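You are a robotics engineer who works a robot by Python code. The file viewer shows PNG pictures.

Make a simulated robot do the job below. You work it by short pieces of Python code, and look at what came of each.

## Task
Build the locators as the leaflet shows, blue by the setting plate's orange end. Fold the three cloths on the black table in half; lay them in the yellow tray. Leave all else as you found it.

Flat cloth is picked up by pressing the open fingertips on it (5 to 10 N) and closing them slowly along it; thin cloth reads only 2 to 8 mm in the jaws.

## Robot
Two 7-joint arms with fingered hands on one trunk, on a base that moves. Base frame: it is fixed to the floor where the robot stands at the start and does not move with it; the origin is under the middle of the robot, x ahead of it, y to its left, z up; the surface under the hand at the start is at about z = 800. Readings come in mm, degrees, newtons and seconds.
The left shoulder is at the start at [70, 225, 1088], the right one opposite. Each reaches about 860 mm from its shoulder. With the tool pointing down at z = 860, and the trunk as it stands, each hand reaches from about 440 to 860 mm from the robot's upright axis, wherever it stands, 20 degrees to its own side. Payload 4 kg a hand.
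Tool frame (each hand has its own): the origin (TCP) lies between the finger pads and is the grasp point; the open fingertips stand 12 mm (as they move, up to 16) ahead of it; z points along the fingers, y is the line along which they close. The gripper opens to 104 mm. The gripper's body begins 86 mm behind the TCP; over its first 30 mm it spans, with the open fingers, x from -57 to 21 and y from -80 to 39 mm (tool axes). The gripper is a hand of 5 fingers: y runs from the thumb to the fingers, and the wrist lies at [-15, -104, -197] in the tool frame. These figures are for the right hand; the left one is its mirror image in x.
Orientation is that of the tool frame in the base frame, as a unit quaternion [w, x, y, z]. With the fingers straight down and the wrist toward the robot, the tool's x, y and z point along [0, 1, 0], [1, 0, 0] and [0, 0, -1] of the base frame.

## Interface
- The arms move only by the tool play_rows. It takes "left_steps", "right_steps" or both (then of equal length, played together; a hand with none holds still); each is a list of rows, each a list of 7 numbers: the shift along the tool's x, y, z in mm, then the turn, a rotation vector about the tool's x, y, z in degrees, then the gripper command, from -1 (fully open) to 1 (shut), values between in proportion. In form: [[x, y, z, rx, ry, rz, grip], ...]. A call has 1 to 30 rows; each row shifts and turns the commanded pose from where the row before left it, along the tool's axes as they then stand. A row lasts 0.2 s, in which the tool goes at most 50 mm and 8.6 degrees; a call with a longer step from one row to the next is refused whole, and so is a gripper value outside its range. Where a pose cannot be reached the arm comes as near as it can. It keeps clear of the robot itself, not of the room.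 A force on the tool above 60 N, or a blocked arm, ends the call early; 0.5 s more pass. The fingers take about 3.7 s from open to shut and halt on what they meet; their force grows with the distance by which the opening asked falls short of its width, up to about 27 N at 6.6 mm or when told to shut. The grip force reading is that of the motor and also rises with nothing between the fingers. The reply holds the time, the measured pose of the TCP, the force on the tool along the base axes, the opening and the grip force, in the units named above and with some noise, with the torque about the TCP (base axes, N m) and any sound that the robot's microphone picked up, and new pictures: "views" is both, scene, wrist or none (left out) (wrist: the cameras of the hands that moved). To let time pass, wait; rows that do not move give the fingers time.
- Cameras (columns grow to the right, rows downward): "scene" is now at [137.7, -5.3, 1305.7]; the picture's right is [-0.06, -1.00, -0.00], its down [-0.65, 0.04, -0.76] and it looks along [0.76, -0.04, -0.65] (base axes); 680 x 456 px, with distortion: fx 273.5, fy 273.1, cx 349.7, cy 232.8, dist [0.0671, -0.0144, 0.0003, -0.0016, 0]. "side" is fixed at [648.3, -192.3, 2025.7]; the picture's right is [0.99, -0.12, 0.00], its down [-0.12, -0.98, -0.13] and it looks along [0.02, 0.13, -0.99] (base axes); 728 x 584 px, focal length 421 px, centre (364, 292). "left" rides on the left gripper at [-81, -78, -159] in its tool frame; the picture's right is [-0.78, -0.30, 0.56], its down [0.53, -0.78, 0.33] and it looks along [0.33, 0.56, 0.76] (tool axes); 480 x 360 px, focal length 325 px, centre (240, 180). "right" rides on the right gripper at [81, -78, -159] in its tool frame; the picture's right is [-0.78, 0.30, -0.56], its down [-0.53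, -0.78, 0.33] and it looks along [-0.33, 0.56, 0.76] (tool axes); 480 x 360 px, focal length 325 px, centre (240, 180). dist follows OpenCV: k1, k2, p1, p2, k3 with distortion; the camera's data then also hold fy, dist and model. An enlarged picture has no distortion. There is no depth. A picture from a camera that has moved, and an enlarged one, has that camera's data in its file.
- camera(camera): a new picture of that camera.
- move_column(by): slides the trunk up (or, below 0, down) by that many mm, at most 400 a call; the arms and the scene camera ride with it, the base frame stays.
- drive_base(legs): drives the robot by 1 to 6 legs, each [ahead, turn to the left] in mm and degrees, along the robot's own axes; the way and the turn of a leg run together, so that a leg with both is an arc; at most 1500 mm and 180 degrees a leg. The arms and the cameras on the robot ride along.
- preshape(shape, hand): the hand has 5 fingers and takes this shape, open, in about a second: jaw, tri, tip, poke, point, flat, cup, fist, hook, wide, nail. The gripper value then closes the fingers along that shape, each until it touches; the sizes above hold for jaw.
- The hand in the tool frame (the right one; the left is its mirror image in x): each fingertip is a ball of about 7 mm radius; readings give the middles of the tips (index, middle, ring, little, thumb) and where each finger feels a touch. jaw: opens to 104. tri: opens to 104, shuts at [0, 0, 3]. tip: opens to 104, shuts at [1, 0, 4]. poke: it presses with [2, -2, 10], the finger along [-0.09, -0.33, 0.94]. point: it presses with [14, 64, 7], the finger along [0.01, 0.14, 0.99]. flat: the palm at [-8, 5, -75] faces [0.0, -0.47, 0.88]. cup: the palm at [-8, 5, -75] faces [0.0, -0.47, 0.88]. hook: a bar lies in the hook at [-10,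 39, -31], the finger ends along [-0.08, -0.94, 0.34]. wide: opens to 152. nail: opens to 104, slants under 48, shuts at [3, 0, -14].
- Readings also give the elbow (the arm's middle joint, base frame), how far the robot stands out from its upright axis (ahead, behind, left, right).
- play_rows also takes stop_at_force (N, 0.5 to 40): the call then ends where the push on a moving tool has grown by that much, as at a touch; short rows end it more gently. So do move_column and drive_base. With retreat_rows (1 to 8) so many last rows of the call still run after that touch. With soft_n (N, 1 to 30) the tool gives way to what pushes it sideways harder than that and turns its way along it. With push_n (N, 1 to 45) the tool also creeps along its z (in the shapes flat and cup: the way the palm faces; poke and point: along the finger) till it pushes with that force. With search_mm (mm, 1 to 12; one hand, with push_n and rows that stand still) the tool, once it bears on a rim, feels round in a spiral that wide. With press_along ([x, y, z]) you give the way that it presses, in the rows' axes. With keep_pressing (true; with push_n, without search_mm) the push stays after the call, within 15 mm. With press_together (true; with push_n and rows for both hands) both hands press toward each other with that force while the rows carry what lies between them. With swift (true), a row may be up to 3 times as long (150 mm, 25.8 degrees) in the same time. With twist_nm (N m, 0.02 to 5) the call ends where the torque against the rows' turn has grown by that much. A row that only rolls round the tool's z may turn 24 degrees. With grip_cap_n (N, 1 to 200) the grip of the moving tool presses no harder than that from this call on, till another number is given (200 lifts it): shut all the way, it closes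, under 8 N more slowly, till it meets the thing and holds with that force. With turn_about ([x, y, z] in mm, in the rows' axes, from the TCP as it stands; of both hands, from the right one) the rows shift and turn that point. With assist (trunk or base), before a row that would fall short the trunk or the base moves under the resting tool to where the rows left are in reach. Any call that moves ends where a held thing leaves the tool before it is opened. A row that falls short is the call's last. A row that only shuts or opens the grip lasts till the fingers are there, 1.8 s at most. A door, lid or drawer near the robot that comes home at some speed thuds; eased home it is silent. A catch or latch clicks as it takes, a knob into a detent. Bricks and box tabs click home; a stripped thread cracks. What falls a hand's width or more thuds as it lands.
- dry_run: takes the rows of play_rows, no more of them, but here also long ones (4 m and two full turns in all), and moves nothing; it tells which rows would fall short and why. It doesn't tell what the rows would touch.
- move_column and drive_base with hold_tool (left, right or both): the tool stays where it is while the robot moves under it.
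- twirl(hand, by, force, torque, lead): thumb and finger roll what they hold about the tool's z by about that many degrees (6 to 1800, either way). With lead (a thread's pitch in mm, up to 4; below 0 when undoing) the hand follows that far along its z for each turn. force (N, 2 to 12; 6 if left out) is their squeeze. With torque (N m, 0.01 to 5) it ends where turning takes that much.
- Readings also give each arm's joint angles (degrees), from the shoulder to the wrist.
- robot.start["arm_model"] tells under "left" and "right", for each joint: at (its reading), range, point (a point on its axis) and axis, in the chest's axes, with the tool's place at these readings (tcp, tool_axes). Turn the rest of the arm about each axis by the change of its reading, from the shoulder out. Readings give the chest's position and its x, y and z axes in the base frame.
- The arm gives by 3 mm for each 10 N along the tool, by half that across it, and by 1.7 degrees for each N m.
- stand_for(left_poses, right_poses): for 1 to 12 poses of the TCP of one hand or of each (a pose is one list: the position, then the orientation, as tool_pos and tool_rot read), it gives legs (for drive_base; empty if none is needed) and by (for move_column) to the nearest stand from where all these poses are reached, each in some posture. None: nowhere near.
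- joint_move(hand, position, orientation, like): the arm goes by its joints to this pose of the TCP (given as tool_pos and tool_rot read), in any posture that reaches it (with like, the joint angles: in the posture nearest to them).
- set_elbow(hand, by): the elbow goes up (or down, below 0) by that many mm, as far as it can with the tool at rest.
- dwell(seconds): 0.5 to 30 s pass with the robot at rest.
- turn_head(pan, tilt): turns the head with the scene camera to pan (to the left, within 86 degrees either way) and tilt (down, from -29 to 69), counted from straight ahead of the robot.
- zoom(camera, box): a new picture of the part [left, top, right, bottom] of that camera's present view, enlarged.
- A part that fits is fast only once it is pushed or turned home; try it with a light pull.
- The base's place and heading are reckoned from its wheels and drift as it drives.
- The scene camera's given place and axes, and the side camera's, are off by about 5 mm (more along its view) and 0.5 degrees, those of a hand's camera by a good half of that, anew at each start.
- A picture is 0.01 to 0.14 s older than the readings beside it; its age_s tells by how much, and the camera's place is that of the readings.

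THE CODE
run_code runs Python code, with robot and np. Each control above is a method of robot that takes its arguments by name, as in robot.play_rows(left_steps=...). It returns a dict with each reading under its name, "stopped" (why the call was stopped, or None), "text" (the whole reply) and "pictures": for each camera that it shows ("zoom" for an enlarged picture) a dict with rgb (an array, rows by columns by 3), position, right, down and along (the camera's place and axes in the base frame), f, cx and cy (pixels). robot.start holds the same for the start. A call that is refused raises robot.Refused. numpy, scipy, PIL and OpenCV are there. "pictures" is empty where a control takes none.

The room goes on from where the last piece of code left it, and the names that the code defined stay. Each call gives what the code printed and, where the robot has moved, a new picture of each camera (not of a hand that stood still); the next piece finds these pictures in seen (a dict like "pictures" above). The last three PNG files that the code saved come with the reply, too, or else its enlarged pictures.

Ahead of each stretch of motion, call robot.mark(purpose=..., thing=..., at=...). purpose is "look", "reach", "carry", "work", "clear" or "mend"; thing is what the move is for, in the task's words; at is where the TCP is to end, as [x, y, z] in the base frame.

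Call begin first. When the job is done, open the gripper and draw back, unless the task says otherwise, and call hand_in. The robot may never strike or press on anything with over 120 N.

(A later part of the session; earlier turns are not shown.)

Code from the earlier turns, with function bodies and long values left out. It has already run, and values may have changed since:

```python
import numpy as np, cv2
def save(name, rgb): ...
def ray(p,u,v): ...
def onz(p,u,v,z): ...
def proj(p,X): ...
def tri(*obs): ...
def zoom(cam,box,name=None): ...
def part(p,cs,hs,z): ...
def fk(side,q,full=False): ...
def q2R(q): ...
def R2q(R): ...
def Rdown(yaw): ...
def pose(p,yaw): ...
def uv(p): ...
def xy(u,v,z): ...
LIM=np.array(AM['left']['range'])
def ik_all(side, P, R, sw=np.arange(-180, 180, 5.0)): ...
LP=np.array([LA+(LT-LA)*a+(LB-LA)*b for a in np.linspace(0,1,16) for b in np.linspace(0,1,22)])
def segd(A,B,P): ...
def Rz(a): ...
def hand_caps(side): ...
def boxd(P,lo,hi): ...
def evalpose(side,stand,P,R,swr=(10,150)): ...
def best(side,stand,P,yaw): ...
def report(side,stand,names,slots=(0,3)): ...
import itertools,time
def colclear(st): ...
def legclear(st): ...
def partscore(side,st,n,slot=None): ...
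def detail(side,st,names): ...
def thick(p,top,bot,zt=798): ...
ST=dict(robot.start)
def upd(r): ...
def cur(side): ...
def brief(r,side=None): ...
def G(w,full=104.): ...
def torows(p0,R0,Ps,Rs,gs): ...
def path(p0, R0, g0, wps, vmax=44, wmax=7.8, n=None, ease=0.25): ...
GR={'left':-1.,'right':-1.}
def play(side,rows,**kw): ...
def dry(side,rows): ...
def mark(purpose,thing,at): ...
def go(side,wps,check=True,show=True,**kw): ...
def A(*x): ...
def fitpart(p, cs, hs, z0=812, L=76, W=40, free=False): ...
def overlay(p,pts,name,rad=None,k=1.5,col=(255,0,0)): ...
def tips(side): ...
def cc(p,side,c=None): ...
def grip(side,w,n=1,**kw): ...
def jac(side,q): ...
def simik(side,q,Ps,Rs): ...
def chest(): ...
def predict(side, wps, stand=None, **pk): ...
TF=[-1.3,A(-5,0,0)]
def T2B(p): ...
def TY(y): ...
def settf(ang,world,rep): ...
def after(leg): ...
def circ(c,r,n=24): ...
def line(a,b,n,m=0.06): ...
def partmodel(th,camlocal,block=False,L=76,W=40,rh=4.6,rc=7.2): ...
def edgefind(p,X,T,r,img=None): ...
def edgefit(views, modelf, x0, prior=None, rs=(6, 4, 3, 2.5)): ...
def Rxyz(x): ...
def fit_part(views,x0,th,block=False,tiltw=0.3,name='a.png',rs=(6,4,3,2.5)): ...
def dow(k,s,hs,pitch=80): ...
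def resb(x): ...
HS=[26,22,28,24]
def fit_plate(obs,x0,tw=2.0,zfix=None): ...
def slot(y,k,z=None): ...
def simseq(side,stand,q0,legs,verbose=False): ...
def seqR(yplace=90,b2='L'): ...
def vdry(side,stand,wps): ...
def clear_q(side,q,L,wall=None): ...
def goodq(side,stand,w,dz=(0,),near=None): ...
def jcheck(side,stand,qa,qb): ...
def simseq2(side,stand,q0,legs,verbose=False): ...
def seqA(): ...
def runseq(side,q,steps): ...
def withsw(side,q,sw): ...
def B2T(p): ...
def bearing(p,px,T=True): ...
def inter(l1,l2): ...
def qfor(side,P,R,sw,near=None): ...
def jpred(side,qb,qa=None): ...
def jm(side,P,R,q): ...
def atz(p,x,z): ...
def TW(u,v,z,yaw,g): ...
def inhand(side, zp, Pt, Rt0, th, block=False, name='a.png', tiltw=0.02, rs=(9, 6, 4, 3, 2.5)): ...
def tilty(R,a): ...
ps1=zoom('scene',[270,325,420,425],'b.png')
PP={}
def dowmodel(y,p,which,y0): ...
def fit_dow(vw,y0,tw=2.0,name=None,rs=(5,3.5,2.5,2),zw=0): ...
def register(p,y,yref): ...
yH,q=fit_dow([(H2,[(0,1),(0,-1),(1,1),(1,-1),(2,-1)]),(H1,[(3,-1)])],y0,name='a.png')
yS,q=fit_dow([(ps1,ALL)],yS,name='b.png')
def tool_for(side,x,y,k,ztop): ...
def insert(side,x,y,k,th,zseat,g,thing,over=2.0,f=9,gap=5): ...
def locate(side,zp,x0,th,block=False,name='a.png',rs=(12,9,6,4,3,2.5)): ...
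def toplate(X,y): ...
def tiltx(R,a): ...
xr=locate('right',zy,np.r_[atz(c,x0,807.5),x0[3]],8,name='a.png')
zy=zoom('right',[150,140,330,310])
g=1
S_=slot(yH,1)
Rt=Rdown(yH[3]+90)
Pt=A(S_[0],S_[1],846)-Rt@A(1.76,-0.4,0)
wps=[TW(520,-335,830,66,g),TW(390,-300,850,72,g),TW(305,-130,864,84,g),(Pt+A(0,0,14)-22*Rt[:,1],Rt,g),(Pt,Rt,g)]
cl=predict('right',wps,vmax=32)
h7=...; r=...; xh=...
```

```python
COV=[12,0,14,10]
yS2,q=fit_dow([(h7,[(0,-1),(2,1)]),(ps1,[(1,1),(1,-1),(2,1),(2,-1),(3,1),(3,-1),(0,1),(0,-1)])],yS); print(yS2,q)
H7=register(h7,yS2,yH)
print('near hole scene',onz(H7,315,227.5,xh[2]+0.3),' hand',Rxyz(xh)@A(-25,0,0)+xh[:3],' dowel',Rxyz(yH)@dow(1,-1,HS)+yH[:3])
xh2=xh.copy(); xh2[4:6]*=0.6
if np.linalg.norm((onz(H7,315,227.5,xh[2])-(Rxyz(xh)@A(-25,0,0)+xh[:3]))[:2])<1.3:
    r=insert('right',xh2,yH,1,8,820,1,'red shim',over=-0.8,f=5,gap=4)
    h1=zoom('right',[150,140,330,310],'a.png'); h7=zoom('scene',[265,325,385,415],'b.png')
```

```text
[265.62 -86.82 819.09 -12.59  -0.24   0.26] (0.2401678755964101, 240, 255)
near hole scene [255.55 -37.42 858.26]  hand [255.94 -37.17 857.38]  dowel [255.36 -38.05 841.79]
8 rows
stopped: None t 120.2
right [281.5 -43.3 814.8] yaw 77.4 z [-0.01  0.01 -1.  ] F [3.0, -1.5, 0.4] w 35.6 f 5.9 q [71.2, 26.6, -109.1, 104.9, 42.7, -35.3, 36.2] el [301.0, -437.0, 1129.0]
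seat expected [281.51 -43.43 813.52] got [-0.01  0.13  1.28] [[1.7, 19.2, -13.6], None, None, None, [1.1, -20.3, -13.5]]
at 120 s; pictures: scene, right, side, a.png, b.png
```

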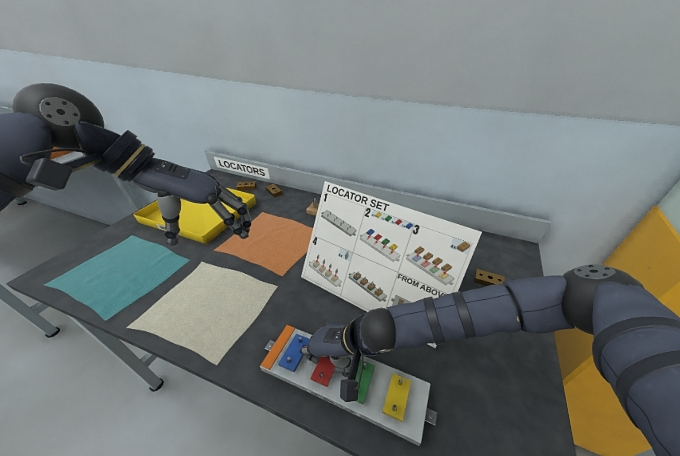

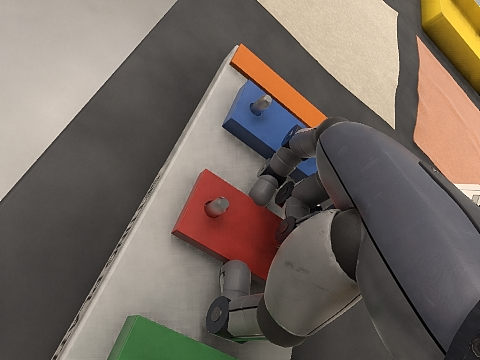

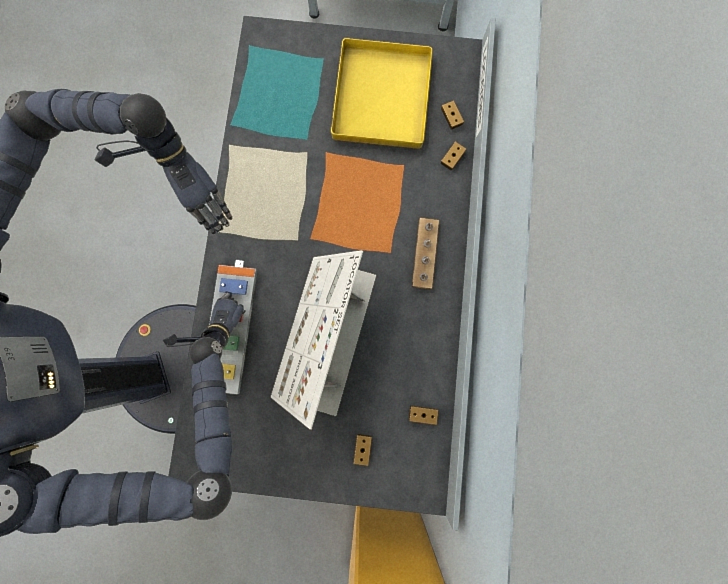

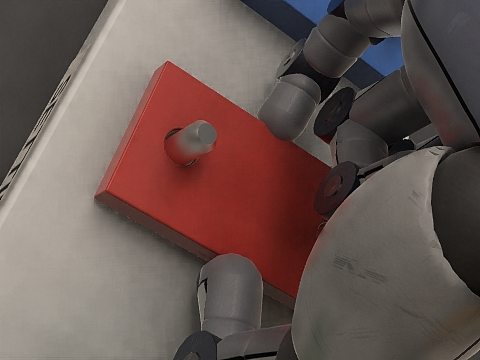

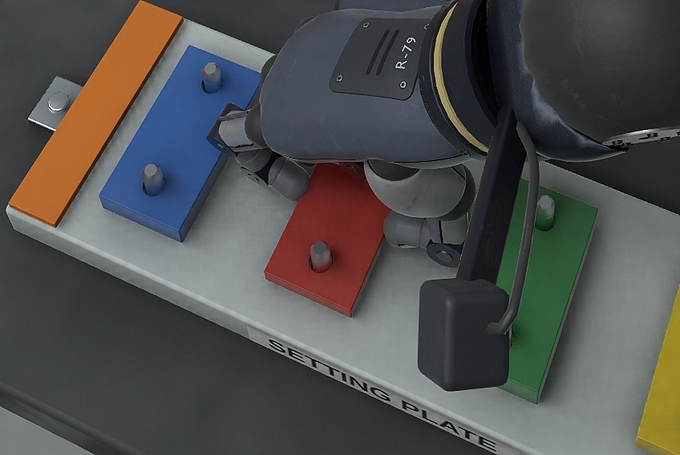

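```python
p,R=cur('right')
mark('clear','red shim',p+A(0,0,45))
r=play('right',[[0,0,0,0,0,0,G(47)]],grip_cap_n=200)
Rb_=Rdown(PP['b1'][3]+90); Pb=A(PP['b1'][0],PP['b1'][1],815)
g=G(48)
wps=[(p+A(0,0,48),R,g),TW(310,-130,875,84,G(60)),TW(400,-310,880,62,G(80)),TW(570,-410,880,22,G(100)),(Pb+A(0,0,55)-35*Rb_[:,0],Rb_,G(104))]
cl=predict('right',wps); cl2=predict('right',wps+[(Pb+A(0,0,25),Rb_,g),(Pb,Rb_,g)]); print(cl2[:,0].round())
if cl2[:,:2].min()>20:
    mark('reach','brown block',Pb)
    r=go('right',wps)
    r=upd(robot.preshape(shape='tri',hand='right')); GR['right']=-1
    zy=zoom('right',[70,150,250,300]); xb=locate('right',zy,PP['b1'],20,block=True); h7=zoom('scene',[265,325,425,435],'b.png')
```

```text
rows 23 hand clr 27 arm clr 87 jointmargin 12 err 0 elbowz 1144 q [  84.   57. -113.   71.   59.  -40.   65.] el [ 243. -589. 1206.]
rows 25 hand clr 26 arm clr 58 jointmargin 12 err 0 elbowz 1143 q [  78.   49. -113.   63.   55.  -36.   72.] el [ 266. -553. 1177.]
[142. 149. 147. 138. 125. 112.  97.  79.  58.  39.  39.  52.  74.  93. 115. 137. 156. 152. 115.  72.  38.  27.  26.  36.  44.]
23 rows
stopped: None t 126.7
right [ 605.6 -495.   869.7] yaw -14.0 z [-0. -0. -1.] F [2.2, -0.2, -0.6] w 96.6 f 0.0 q [82.6, 57.1, -109.9, 70.9, 57.9, -40.5, 64.2] el [242.0, -591.0, 1201.0]
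fit [ 613.87 -462.54  818.49 -104.13   -0.13   -0.06    4.76   19.08] (0.01581668605031495, 159, 159) -> [ 613.55 -462.22  819.5 ]
at 128 s; pictures: scene, right, side, a.png, b.png
```

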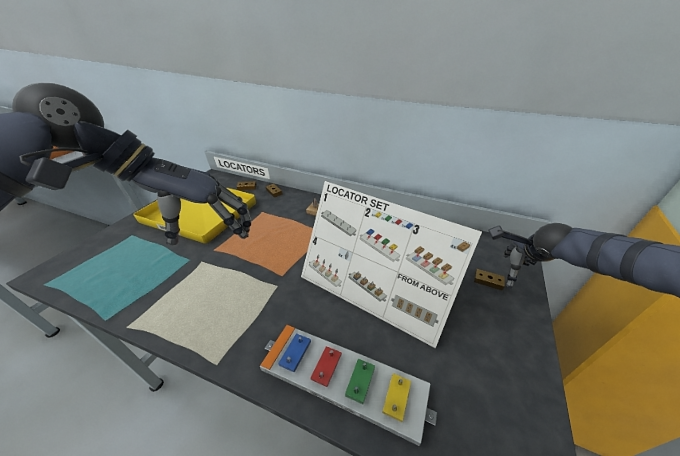

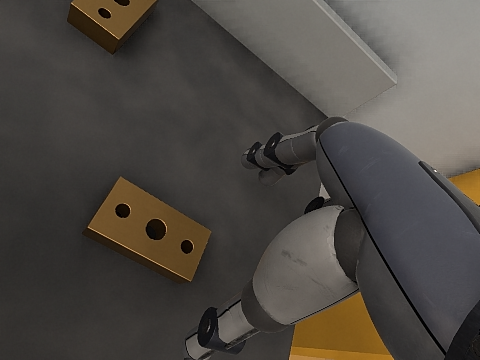

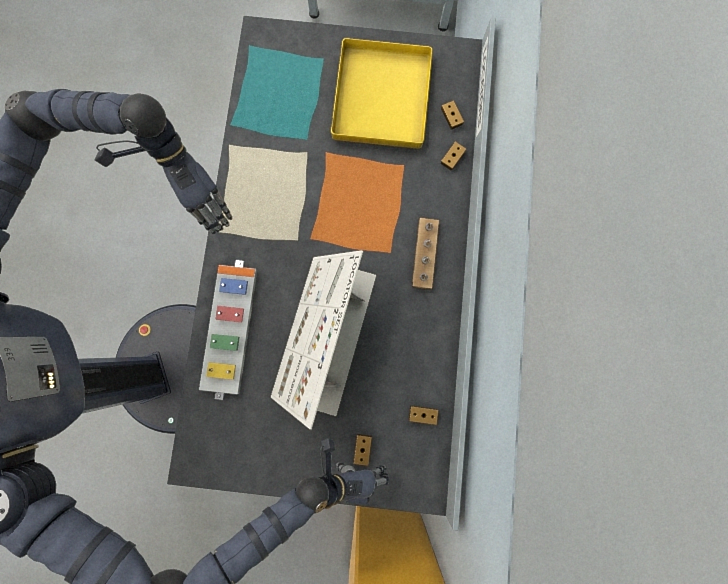

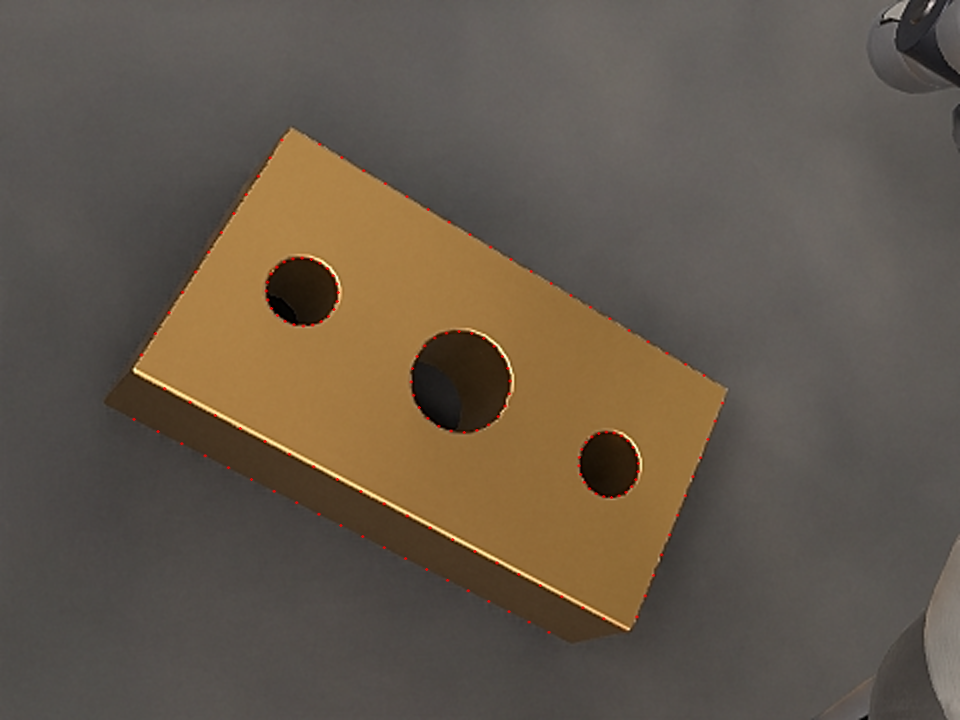

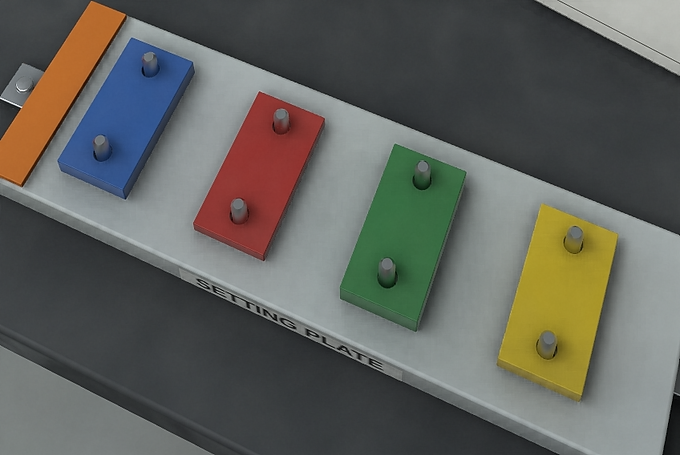

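```python
Rb_=Rdown(xb[3]+90); Pb=A(xb[0],xb[1],814.5)
wps=[(Pb+A(0,0,14)-22*Rb_[:,0],Rb_,G(68)),(Pb,Rb_,G(54))]
cl=predict('right',wps,vmax=8)
r=go('right',wps,vmax=8)
zy=zoom('right',[150,140,330,300]); x2=locate('right',zy,xb,20,block=True,name='a.png')
if np.linalg.norm(x2[:2]-xb[:2])<2.5 and x2 is not None:
    r=grip('right',30,2); brief(r,'right'); print(r.get('right_touch'))
```

```text
rows 11 hand clr 28 arm clr 63 jointmargin 37 err 0 elbowz 1172 q [  76.   49. -110.   63.   54.  -37.   71.] el [ 263. -555. 1172.]
11 rows
stopped: None t 130.5
right [ 613.9 -462.6  814.8] yaw -14.0 z [-0. -0. -1.] F [1.6, -0.9, -1.2] w 53.0 f 0.1 q [76.6, 49.2, -110.8, 63.4, 54.4, -36.7, 70.6] el [264.0, -555.0, 1172.0]
fit [ 613.83 -462.44  818.45 -104.08    0.12    0.18    4.72   19.41] (0.22982610949739604, 143, 147) -> [ 613.44 -461.77  819.5 ]
stopped: None t 132.2
right [ 613.4 -462.4  814.5] yaw -14.1 z [-0. -0. -1.] F [0.8, -0.4, -0.9] w 33.0 f 15.9 q [76.6, 49.1, -110.8, 63.4, 54.5, -36.7, 70.6] el [264.0, -555.0, 1172.0]
[[9.2, 20.4, 3.4], [-8.1, 20.2, 4.7], None, None, [-0.5, -19.1, 3.8]]
at 132 s; pictures: scene, right, side, a.png
```

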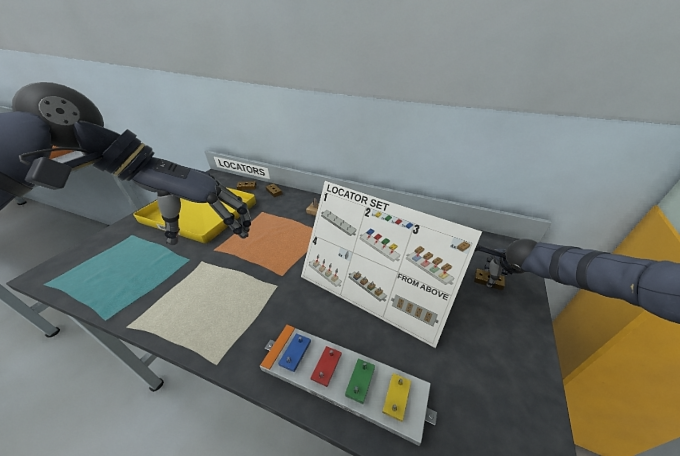

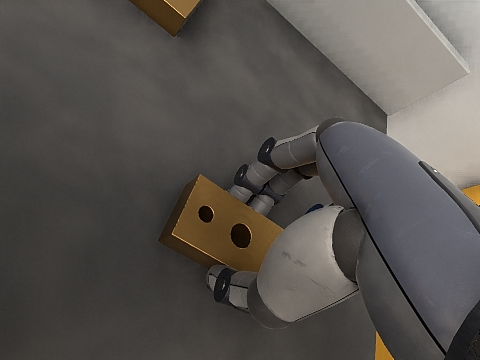

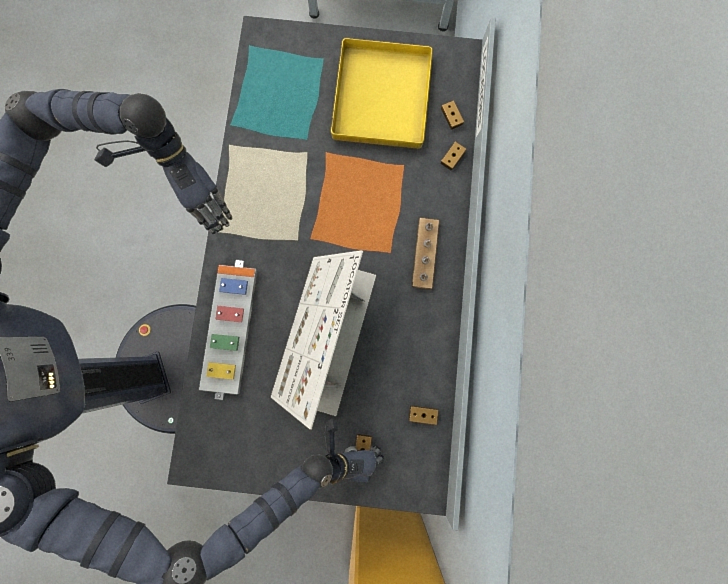

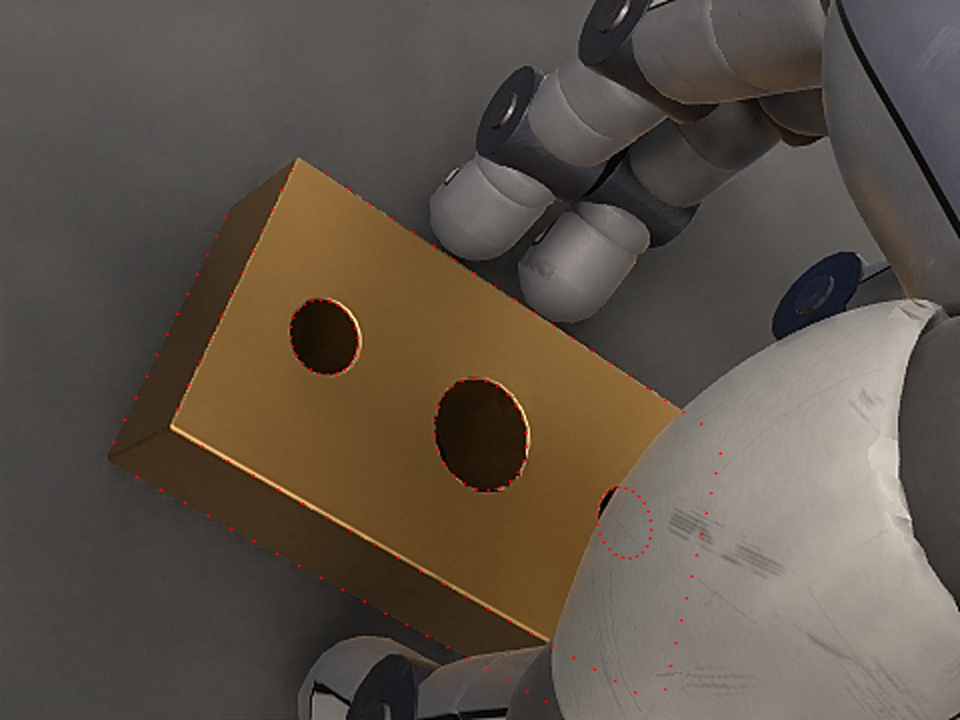

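```python
g=G(30); p,R=cur('right'); S_=slot(yH,3); Rt=Rdown(yH[3]+90); Pt=A(S_[0],S_[1],868)
wps=[(p+A(0,0,9)-6*R[:,0],R,g),(p+A(0,0,25)-60*R[:,0],R,g),TW(570,-412,862,22,g),TW(400,-305,872,60,g),(Pt+A(0,0,5)-25*Rt[:,1],Rt,g),(Pt,Rt,g)]
cl=predict('right',wps,vmax=40); print(cl[:,0].round())
if cl[:,:2].min()>25:
    mark('carry','brown block',Pt)
    r=go('right',wps,vmax=40); print(r.get('right_touch'))
    h1=zoom('right',[150,140,330,300]); xh=inhand('right',h1,A(0.5,0.5,-4.5),-90,19.3,block=True)
    h2=zoom('right',[190,5,340,150]); 
    yH2,q=fit_dow([(cc(h2,'right'),[(0,1),(0,-1),(1,1),(1,-1),(2,-1)])],yH,name='b.png',zw=1); print(yH2,q,slot(yH2,3),slot(yH,3))
    h7=zoom('scene',[335,350,445,430],'c.png')
```

```text
rows 19 hand clr 39 arm clr 70 jointmargin 9 err 0 elbowz 1179 q [  79.   57. -116.  131.   43.  -34.   29.] el [ 239. -591. 1187.]
[ 40.  48.  54.  58.  83. 120. 155. 155. 129. 100.  74.  53.  39.  46.  68.  95. 118. 128. 128.]
19 rows
stopped: None t 136.6
right [ 244.2 -198.5  868.1] yaw 77.0 z [-0.  0. -1.] F [0.3, -0.6, -4.9] w 34.1 f 16.6 q [78.6, 56.9, -115.4, 131.0, 42.4, -34.3, 29.2] el [239.0, -591.0, 1185.0]
[[7.8, 20.3, 4.4], [-8.7, 20.0, 4.4], None, None, [0.7, -20.4, 3.3]]
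inhand [-0.23  0.41 -3.53] normal [ 0. -0. -1.] axis [-1.   -0.01 -0.  ] [ 244.53 -198.17  871.63  -13.47    0.4     0.2     5.03   19.47] (0.24959803947425308, 124, 140)
[270.91 -82.45 819.63 -12.95   0.1   -0.23] (0.20240994442885235, 116, 125) [ 243.92 -199.42  843.42] [ 244.03 -199.6   843.5 ]
at 137 s; pictures: scene, right, side, a.png, b.png, c.png
```

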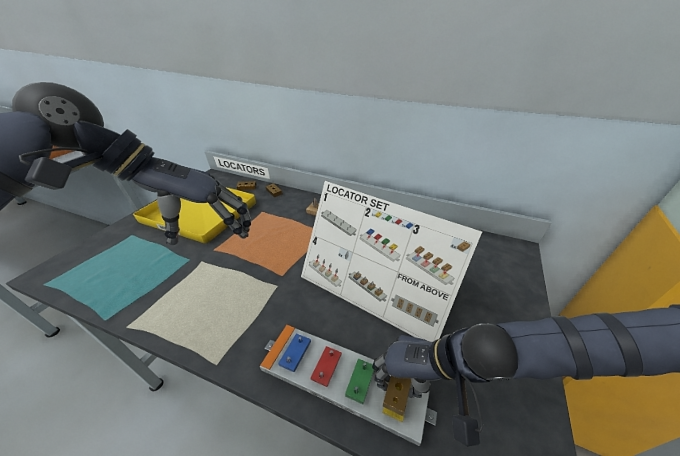

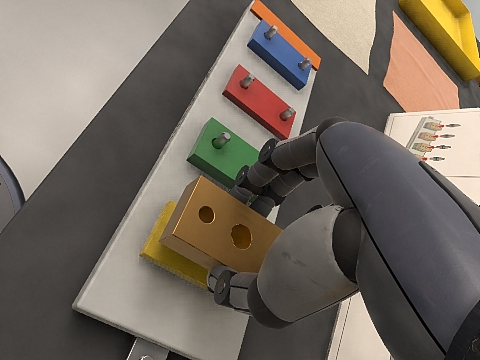

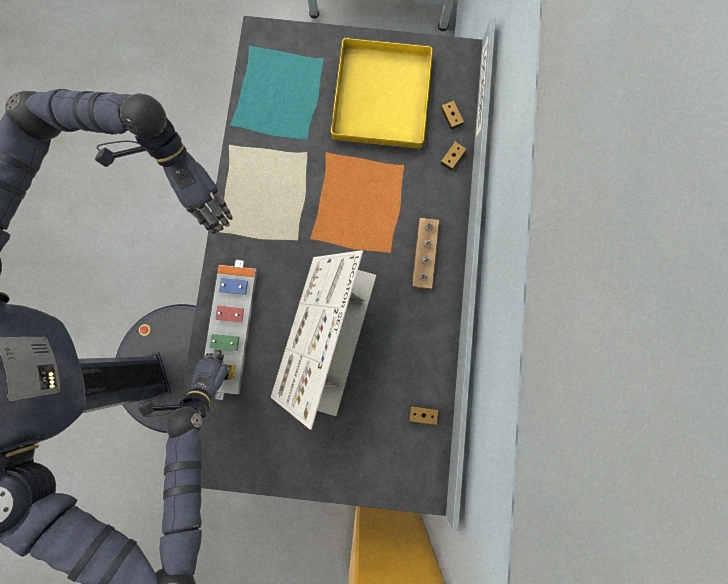

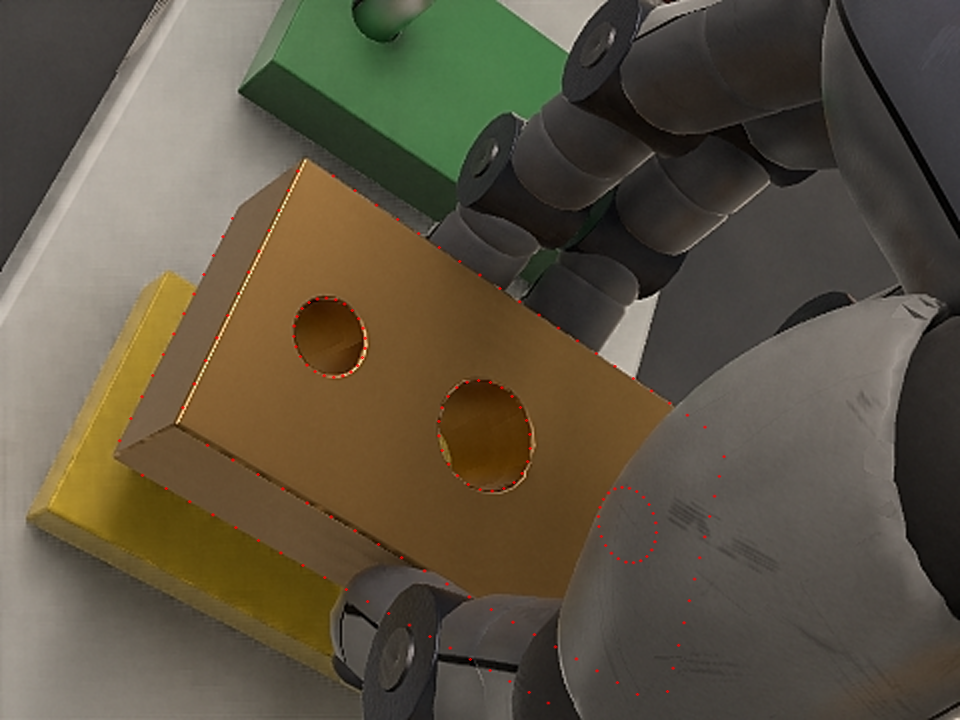

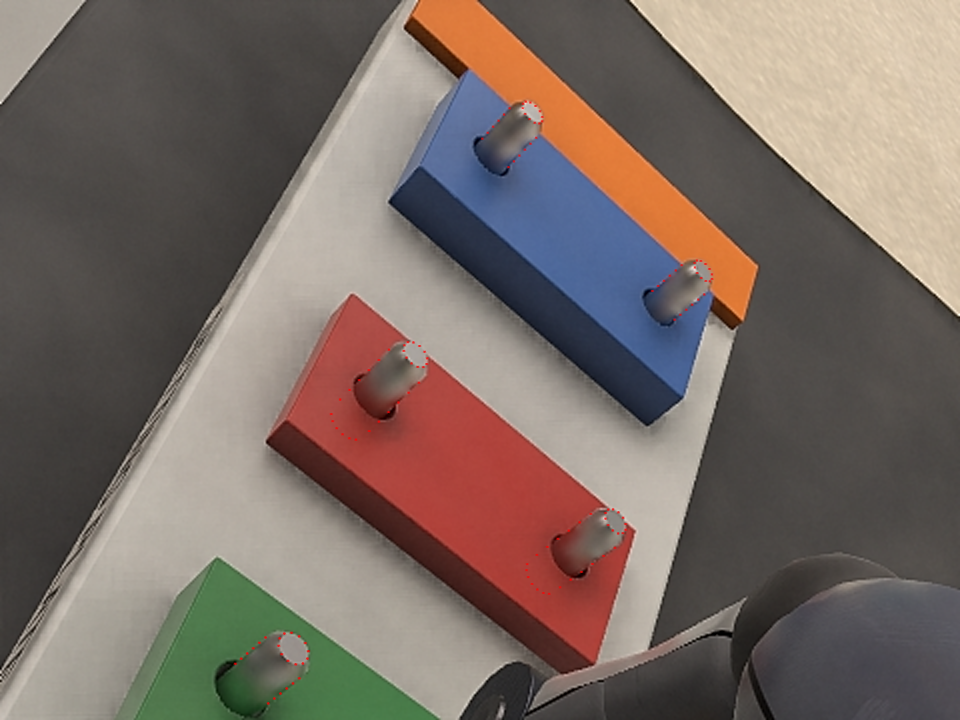

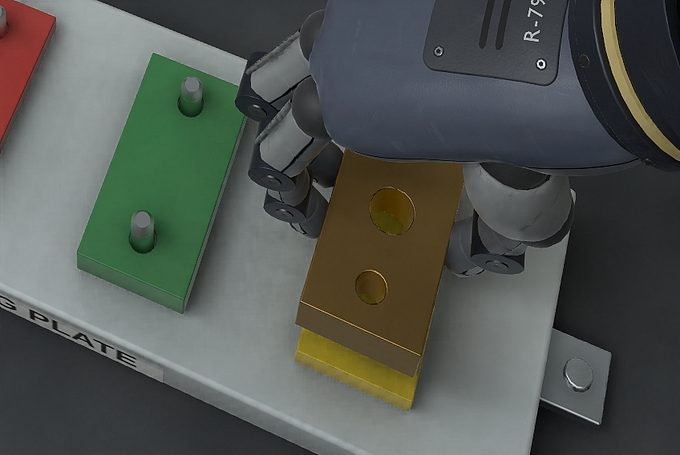

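```python
COV=[12,8,14,10]
r=insert('right',xh,yH2,3,20,830,G(30),'brown block',over=3,f=11,gap=3)
h1=zoom('right',[150,140,330,300],'a.png'); h7=zoom('scene',[335,350,445,430],'b.png')
```

```text
7 rows
stopped: None t 138.5
right [ 244.3 -200.   844.9] yaw 77.5 z [ 0. -0. -1.] F [1.8, 0.0, -1.1] w 33.4 f 15.7 q [74.9, 55.8, -115.4, 128.3, 39.1, -32.9, 29.3] el [239.0, -587.0, 1172.0]
seat expected [ 243.6  -199.78  846.47] got [ 0.7  -0.22 -1.57] [[9.4, 19.7, 3.9], [-9.1, 19.7, 4.4], None, None, [-0.9, -20.1, 2.8]]
at 139 s; pictures: scene, right, side, a.png, b.png
```

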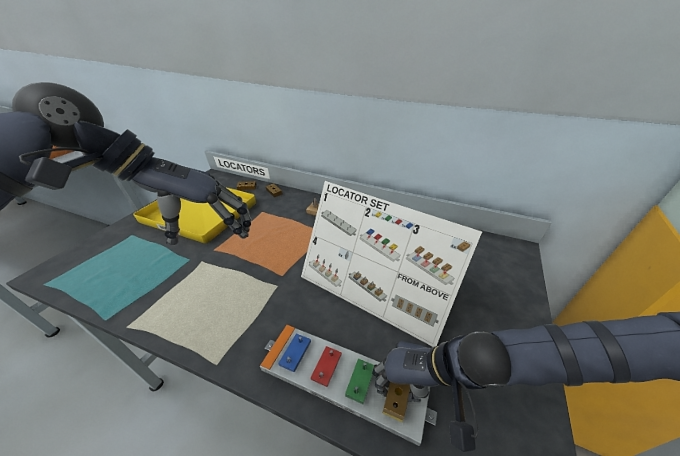

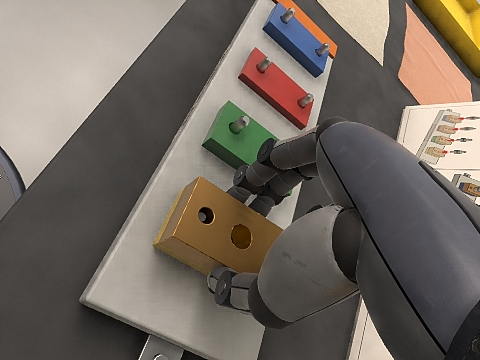

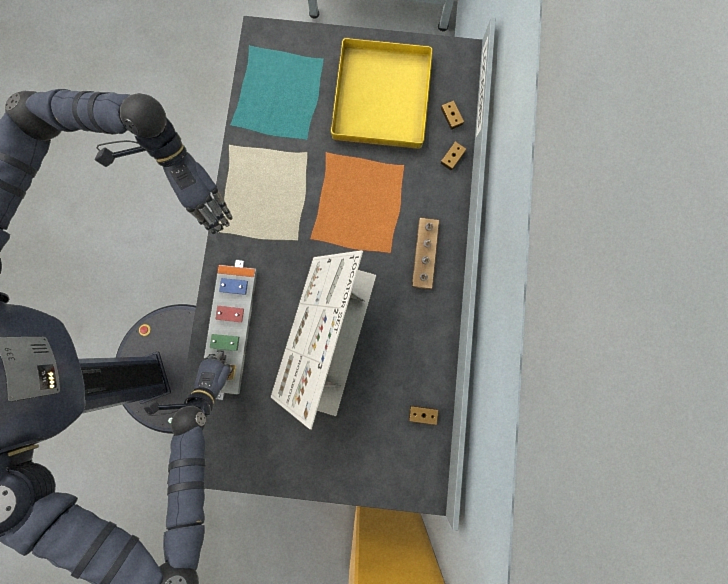

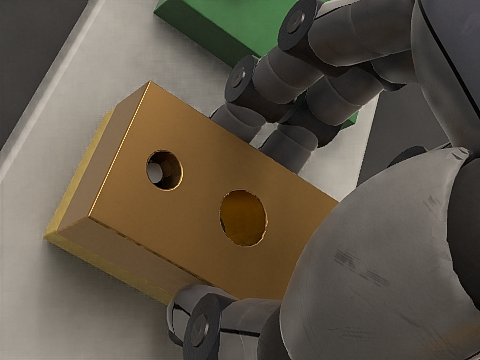

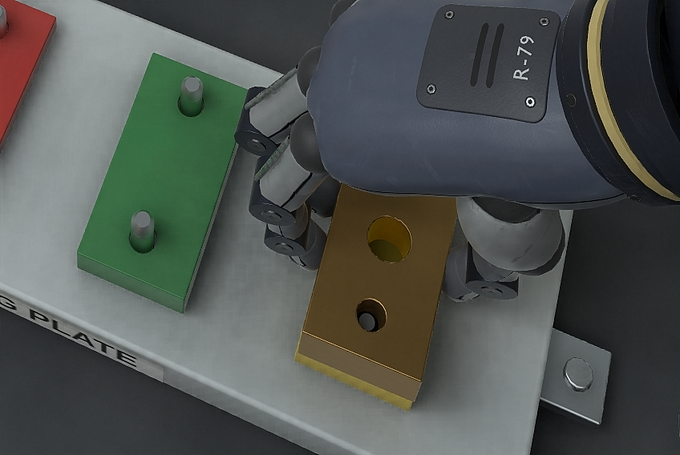

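```python
qR=A(*ST['right_joint angles']); qL=A(*ST['left_joint angles'])
SA=(-85,-198,26,1232); SN=(125,-96,26,1232)
print('L grip');q=runseq('right',qR,[(SA,'out',[(283,-146,875,90),(400,-310,885,60),(560,-440,890,15)]),(SN,'to b2',[(840,-260,880,0),(859,-206,840,-2),(859,-206,815,-2)]),(SN,'up',[(855,-215,870,-2),(800,-250,1000,0),(740,-280,1130,5)])])
qRh=q
print('W grip');q=runseq('right',qR,[(SA,'out',[(283,-146,875,90),(400,-310,885,75),(560,-400,890,75)]),(SN,'to b2',[(850,-240,880,85),(859,-206,840,88),(859,-206,815,88)]),(SN,'up',[(855,-215,870,88),(800,-250,1000,70),(740,-280,1130,50)])])
for SL in [(30,470,-60,1130),(60,450,-60,1130),(80,430,-55,1160),(50,420,-50,1130)]:
    print(SL)
    runseq('right',qRh,[(SL,'b2 pl',[(250,-60,930,0),(283,-64,890,0),(283,-64,850,0)])])
    runseq('left',qL,[(SL,'to b3',[(750,600,980,-10),(860,690,880,29),(871,696,815,29)]),(SL,'b3',[(860,690,880,29),(600,400,920,-35),(283,30,890,-90),(283,16,843,-90)]),
      (SL,'to b4',[(283,30,890,-90),(600,400,920,-15),(870,560,880,60),(884,564,815,60)]),(SL,'b4',[(870,560,880,60),(620,420,920,-30),(400,250,920,-130),(283,100,890,-180),(283,96,846,-180)]),
      (SL,'to p1',[(283,100,900,-180),(450,300,920,-110),(800,340,900,-15),(828,332,833,-15)]),(SL,'p1',[(828,332,890,-15),(550,320,930,-55),(283,-100,930,-90),(283,-144,863,-90)]),
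      (SL,'to p4',[(283,-100,930,-90),(500,330,930,-55),(780,300,920,-25),(828,182,900,-25),(828,182,833,-25)]),(SL,'p4',[(828,182,890,-25),(780,300,920,-25),(500,330,930,-55),(283,96,920,-90),(283,96,863,-90)])])
```

```text
L grip
out       from [ 281. -144.  845.] 15 [ 55. 197.  59.  10.  28.  -0.] [  89.   89. -115.  103.   54.  -34.   47.] [ 244. -655. 1223.]
to b2     from [ 770. -338.  890.] 7 [ 80.  79. 306.  32.  36.  -0.] [  79.   54. -113.   79.   43.  -43.   85.] [ 580. -410. 1183.]
up        from [ 859. -206.  815.] 9 [123.  84. 286.  26.  45.  -0.] [117.  87. -99. 118.  70. -81.  51.] [ 462. -547. 1246.]
W grip
out       from [ 281. -144.  845.] 13 [ 53. 197.  59.  11.  27.  -0.] [  94.   78. -121.   81.  135.  -43.  -72.] [ 294. -618. 1227.]
to b2     from [ 770. -298.  890.] 5 [144.  91. 280.  11.  46.  -0.] [  72.   43. -110.   32.  153.  -60.  -97.] [ 595. -353. 1149.]
up        from [ 859. -206.  815.] 9 [125. 113. 289.  12.  48.  -0.] [ 148.   89. -132.  105.  100.  -69.   -8.] [ 450. -555. 1242.]
(30, 470, -60, 1130)
b2 pl     from [-111. -156. 1028.] 14 [119. 305. 215.  21.  40.  -0.] [  88.   32. -102.   87.   94.  -40.   -7.] [-121.  -33. 1116.]
to b3     from [ 482.  127. 1031.] 24 [ 48. 129. 219.  16.  44.  -0.] [  66.  105. -100.   71.   66.  -44.   76.] [ 508.  739. 1154.]
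b3        from [871. 696. 815.] 27 [ 45. 117. 133.   1.  47. -15.] [ 68.  27. -81. 107.  43. -70.  52.] [ 515.  342. 1021.]
to b4     from [283.  16. 843.] 29 [ 36. 118. 121.   1.  72. -33.] [ 51.  83. -67.  61.  57. -81. 105.] [ 567.  641. 1099.]
b4        from [884. 564. 815.] 34 [ 88.  96. 131.   4.  36.  -0.] [ 60.  28. -64.  94.  97. -84. -61.] [511. 361. 989.]
to p1     from [283.  96. 846.] 25 [ 58. 102. 121.   7.  37.  -0.] [ 39.  79. -48.  84.  52. -58.  58.] [ 567.  633. 1080.]
p1        from [828. 332. 833.] 27 [ 56. 105. 136.   1.  52. -16.] [ 67.   1. -62.  63.  42. -67.  24.] [ 401.  249. 1009.]
to p4     from [ 283. -144.  863.] 31 [ 31.  51. 118.   1.  16. -75.] [-65. 145.   1.  63. 123. -16.  50.] [ 550.  397. 1227.]
p4        from [831. 177. 844.] 26 [ 25.  53. 115.   1.   5. -97.] [-65. 146.  53. 126.  45. -48.  91.] [ 539.  382. 1239.]
(60, 450, -60, 1130)
b2 pl     from [ -81. -176. 1028.] 14 [119. 305. 193.  18.  39.  -0.] [  90.   37. -104.   96.   90.  -39.   -2.] [-121.  -53. 1124.]
to b3     from [ 512.  107. 1031.] 24 [ 25. 113. 205.  10.  44.  -0.] [  71.  111. -104.   79.   62.  -44.   78.] [ 513.  745. 1159.]
b3        from [871. 696. 815.] 27 [ 13.  84. 110.   1.  47. -64.] [ 61.  24. -75. 112.  37. -78.  52.] [527. 323. 986.]
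to b4     from [283.  16. 843.] 29 [ 16.  83. 103.   1.  57. -85.] [ 15.  90. -38.  72.  61. -79. 111.] [ 585.  652. 1124.]
b4        from [884. 564. 815.] 34 [ 73. 124. 100.   1. -44. -96.] [-65. 146.  51. 103. -32.  40.  98.] [ 569.  362. 1238.]
to p1     from [353.  74. 908.] 25 [  59.  136.   85.    1. -114.  -52.] [  22.   24.   37.   95. -163.   88.  171.] [479. 465. 862.]
p1        from [803. 290. 842.] 29 [  14.  154.   49.    1. -114.  -80.] [  46.  -17.  -26.   72. -163.   81.  171.] [318. 244. 926.]
to p4     from [ 251. -137.  867.] 31 [  -4.   50.   51.    1. -114.  -96.] [  36.   22.   20.   79. -163.   81.  171.] [500. 401. 896.]
p4        from [792. 144. 842.] 28 [  -3.   50.   27.    1. -114.  -99.] [  14.   -5.  -28.  131. -163.  107.  171.] [303. 399. 816.]
(80, 430, -55, 1160)
b2 pl     from [  -6. -206. 1058.] 13 [119. 305. 167.  14.  34.  -0.] [  90.   47. -110.  105.   79.  -34.    8.] [-114.  -83. 1151.]
to b3     from [ 560.  128. 1061.] 24 [  9. 145. 204.  13.  42.  -0.] [  72.  107. -107.   80.   57.  -42.   84.] [ 525.  747. 1178.]
b3        from [871. 696. 815.] 27 [  6.  85.  93.   1.  46. -75.] [ 61.  18. -82. 110.  34. -76.  55.] [ 534.  320. 1007.]
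to b4     from [283.  16. 843.] 29 [  8.  85.  85.   1.  60. -92.] [ 16.  83. -34.  74.  52. -82. 111.] [ 589.  664. 1114.]
b4        from [884. 564. 815.] 34 [  62.  112.   76.    1.  -39. -148.] [-65. 146.  52. 105. -35.  35.  99.] [ 594.  387. 1269.]
to p1     from [395.  72. 940.] 26 [  59.  122.   62.    1.  -39. -104.] [-54. 145. -20.  94.  12. -13. 167.] [ 592.  426. 1303.]
p1        from [828. 332. 833.] 27 [  -3.  130.  103.    1.    8. -334.] [-65. 146.  61.  97.  54. -42.  82.] [ 593.  386. 1271.]
to p4     from [ 553.  -61. 1040.] 40 [   2.   58.  100.    1.   19. -257.] [-65. 144.   9.  77.  75. -19.  91.] [ 606.  407. 1256.]
p4        from [828. 182. 833.] 26 [  -4.   58.   88.    1.   24. -181.] [-65. 146.  55. 133.  35. -57. 103.] [ 594.  386. 1269.]
(50, 420, -50, 1130)
b2 pl     from [  20. -221. 1028.] 12 [119. 305. 166.  13.  38.  -0.] [  93.   50. -108.  109.   77.  -38.   14.] [-118. -106. 1134.]
to b3     from [ 555.  161. 1031.] 23 [  4. 131. 225.  23.  46.  -0.] [ 62.  98. -91.  73.  63. -46.  74.] [ 503.  742. 1143.]
b3        from [871. 696. 815.] 27 [ 33. 106. 106.   1.  49. -31.] [ 66.  17. -82. 109.  41. -74.  51.] [ 518.  337. 1003.]
to b4     from [283.  16. 843.] 29 [ 30. 106.  94.   1.  73. -46.] [ 45.  74. -50.  64.  45. -87. 100.] [ 561.  647. 1062.]
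b4        from [884. 564. 815.] 34 [ 88.  89. 104.   2.  36.  -0.] [ 56.  17. -62.  97.  91. -90. -59.] [503. 357. 958.]
to p1     from [283.  96. 846.] 25 [58. 94. 92.  5. 41. -0.] [ 33.  65. -31.  86.  43. -68.  48.] [ 555.  629. 1018.]
p1        from [828. 332. 833.] 27 [ 46.  93. 112.   1.  56. -28.] [ 62.  -9. -60.  67.  35. -72.  22.] [398. 245. 985.]
to p4     from [ 283. -144.  863.] 31 [ 31.  58. 103.   1.  74. -61.] [ 46.  35. -20.  68.  24. -74.  27.] [545. 470. 955.]
p4        from [828. 182. 833.] 26 [ 28.  57.  77.   1.  76. -63.] [  32.   12.  -50.  127.   24. -100.   26.] [426. 402. 861.]
at 139 s; pictures: none, as the robot has not moved
```

```python
def seqscore(side,q,steps,verbose=False):
    worst=np.full(6,1e9)
    for st,name,wps in steps:
        u0,v0,h,zc=st; Rb=Rz(h); c=A(u0,v0,zc); L=(LP[:,:]-c)@Rb; L=L[::2]
        P,R=fk(side,q); p=Rb@P+c; R=Rb@R
        rows,Ps,Rm=path(p,R,0,[(A(*w[:3]),Rdown(w[3]),0) for w in wps],vmax=46,wmax=8)
        o=simik(side,q,(Ps-c)@Rb,Rb.T@Rm); cl=[]
        for (qq,E,W,e) in o[1::2]+o[-1:]:
            _,hc,ac,sf=clear_q(side,qq,L); cl.append([hc,ac,sf,min(np.minimum(qq-LIM[:,0],LIM[:,1]-qq).min(),qq[3]-15),-qq[5],-e])
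        q=o[-1][0]; m=np.array(cl).min(0); worst=np.minimum(worst,m)
        if verbose: print('%-8s'%name,len(rows),m.round(),q.round())
        if m[5]<-5 and not verbose: break
    return worst
def seqL(SL,b4='W'):
    V1=(720,420,925,-25);V2=(560,335,925,-50);V3=(400,200,920,-72)
    s=[(SL,'to b3',[(700,450,1050,-20),(850,680,890,29),(871,696,815,29)]),(SL,'b3',[(860,690,880,29),(780,520,915,-5),V2,V3,(283,30,890,-90),(283,16,843,-90)]),
       (SL,'to b4',[(283,30,890,-90),V3,V2,(860,560,880,-29),(884,564,815,-29)]),(SL,'b4',[(870,560,880,-29),V2,V3,(283,96,890,-90),(283,96,846,-90)]),
       (SL,'to p1',[(283,100,900,-90),V3,V2,(800,340,900,-20),(828,332,833,-20)]),(SL,'p1',[(828,332,890,-20),V2,V3,(283,-100,930,-90),(283,-144,863,-90)]),
       (SL,'to p4',[(283,-100,930,-90),V3,V2,(780,300,920,-25),(828,182,900,-25),(828,182,833,-25)]),(SL,'p4',[(828,182,890,-25),(780,300,920,-25),V2,V3,(283,96,920,-90),(283,96,863,-90)])]
    return s
t0=time.time();res=[]
for su,sv,h,zc in itertools.product([170,200,230],[450,500,550],[-50],[1130,1180,1230]):
    ax=A(su,sv,0)-Rz(h)@A(70,225,0); st=(round(ax[0]),round(ax[1]),h,zc)
    m=seqscore('left',qL,seqL(st)); res.append((min(m[0]+20,m[1],m[2]+20,m[3]*3,m[4]*3,m[5]*10+100),st,(su,sv),m.round()))
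res.sort(key=lambda x:-x[0])
for x in res[:10]: print(int(x[0]),*x[1:])
print(time.time()-t0); seqscore('left',qL,seqL(res[0][1]),True)
```

```text
30 (-17, 459, -50, 1130) (200, 550) [ 27.  54. 165.  10.  40.  -0.]
28 (13, 459, -50, 1230) (230, 550) [ 27.  55. 146.  10.  26.  -0.]
19 (13, 459, -50, 1180) (230, 550) [ 27.  57. 146.   7.  29.  -0.]
15 (13, 459, -50, 1130) (230, 550) [ 27.  58. 146.   5.  35.  -0.]
15 (-17, 409, -50, 1180) (200, 500) [ 27.  54. 128.   5.  36.  -0.]
12 (13, 409, -50, 1230) (230, 500) [ 27.  56. 108.   4.  27.  -0.]
11 (-17, 409, -50, 1130) (200, 500) [ 27.  56. 128.   4.  41.  -0.]
3 (13, 359, -50, 1230) (230, 450) [ 57. 141.  80.   1.  23.  -7.]
3 (13, 409, -50, 1180) (230, 500) [ 27.  58. 109.   1.  30.  -3.]
1 (-17, 359, -50, 1130) (200, 450) [ 34. 137. 108.   1.  39. -10.]
6.638487339019775
to b3    27 [ 59. 166. 259.  33.  48.  -0.] [ 67.  84. -90.  51.  68. -48.  63.]
b3       27 [ 57. 169. 175.  12.  57.  -0.] [ 75.  21. -88.  98.  51. -60.  44.]
to b4    25 [ 58. 183. 174.  13.  40.  -0.] [ 67.  75. -85.  39. 115. -40. -24.]
b4       25 [ 56. 192. 169.  13.  45.  -0.] [ 75.  32. -90. 116.  47. -63.  52.]
to p1    21 [ 71. 167. 166.  12.  49.  -0.] [ 75.  62. -84.  62.  64. -49.  41.]
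p1       27 [ 72. 167. 167.  10.  53.  -0.] [ 80.  -8. -85.  47.  67. -53.  19.]
to p4    31 [ 30.  54. 165.  10.  48.  -0.] [ 78.  33. -81.  28.  68. -48.  27.]
p4       25 [ 27.  56. 169.  11.  53.  -0.] [ 78.  32. -89. 117.  50. -64.  52.]
at 139 s; pictures: none, as the robot has not moved
```

```python
p,R=cur('right')
mark('clear','brown block',p+A(0,0,35))
r=play('right',[[0,0,-0.5,0,0,0,G(50)]])
wps=[(p+A(0,0,30),R,G(56)),TW(400,-312,885,62,G(80)),TW(575,-425,895,12,G(96))]
cl=predict('right',wps)
mark('reach','brown block',T2B([859,-206,815]))
r=go('right',wps)
h7=zoom('scene',[335,350,445,430],'b.png')
if r and not r['stopped']:
    r=upd(robot.drive_base(legs=[[235,0]])); brief(r,'right'); print('stand',B2T(ST['chest position']), ST['robot x, y, heading'][2]+13.1-TF[0])
```

```text
rows 16 hand clr 43 arm clr 193 jointmargin 10 err 0 elbowz 1185 q [  90.   86. -116.  103.   52.  -37.   54.] el [ 109. -684. 1224.]
16 rows
stopped: None t 143.7
right [ 462.7 -539.9  896. ] yaw -0.9 z [ 0.  0. -1.] F [1.3, -0.6, -0.7] w 97.0 f 0.0 q [84.0, 86.2, -108.8, 103.4, 51.6, -37.8, 53.2] el [107.0, -685.0, 1221.0]
stopped: None t 146.0
right [ 681.8 -491.3  896.3] yaw -1.1 z [ 0.  0. -1.] F [1.3, -0.9, -0.6] w 97.0 f 0.0 q [84.0, 86.2, -108.8, 103.3, 51.6, -37.7, 53.1] el [326.0, -634.0, 1221.0]
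stand [ 122.66  -97.05 1231.9 ] 25.937258407964
at 146 s; pictures: scene, right, left, side, b.png
```

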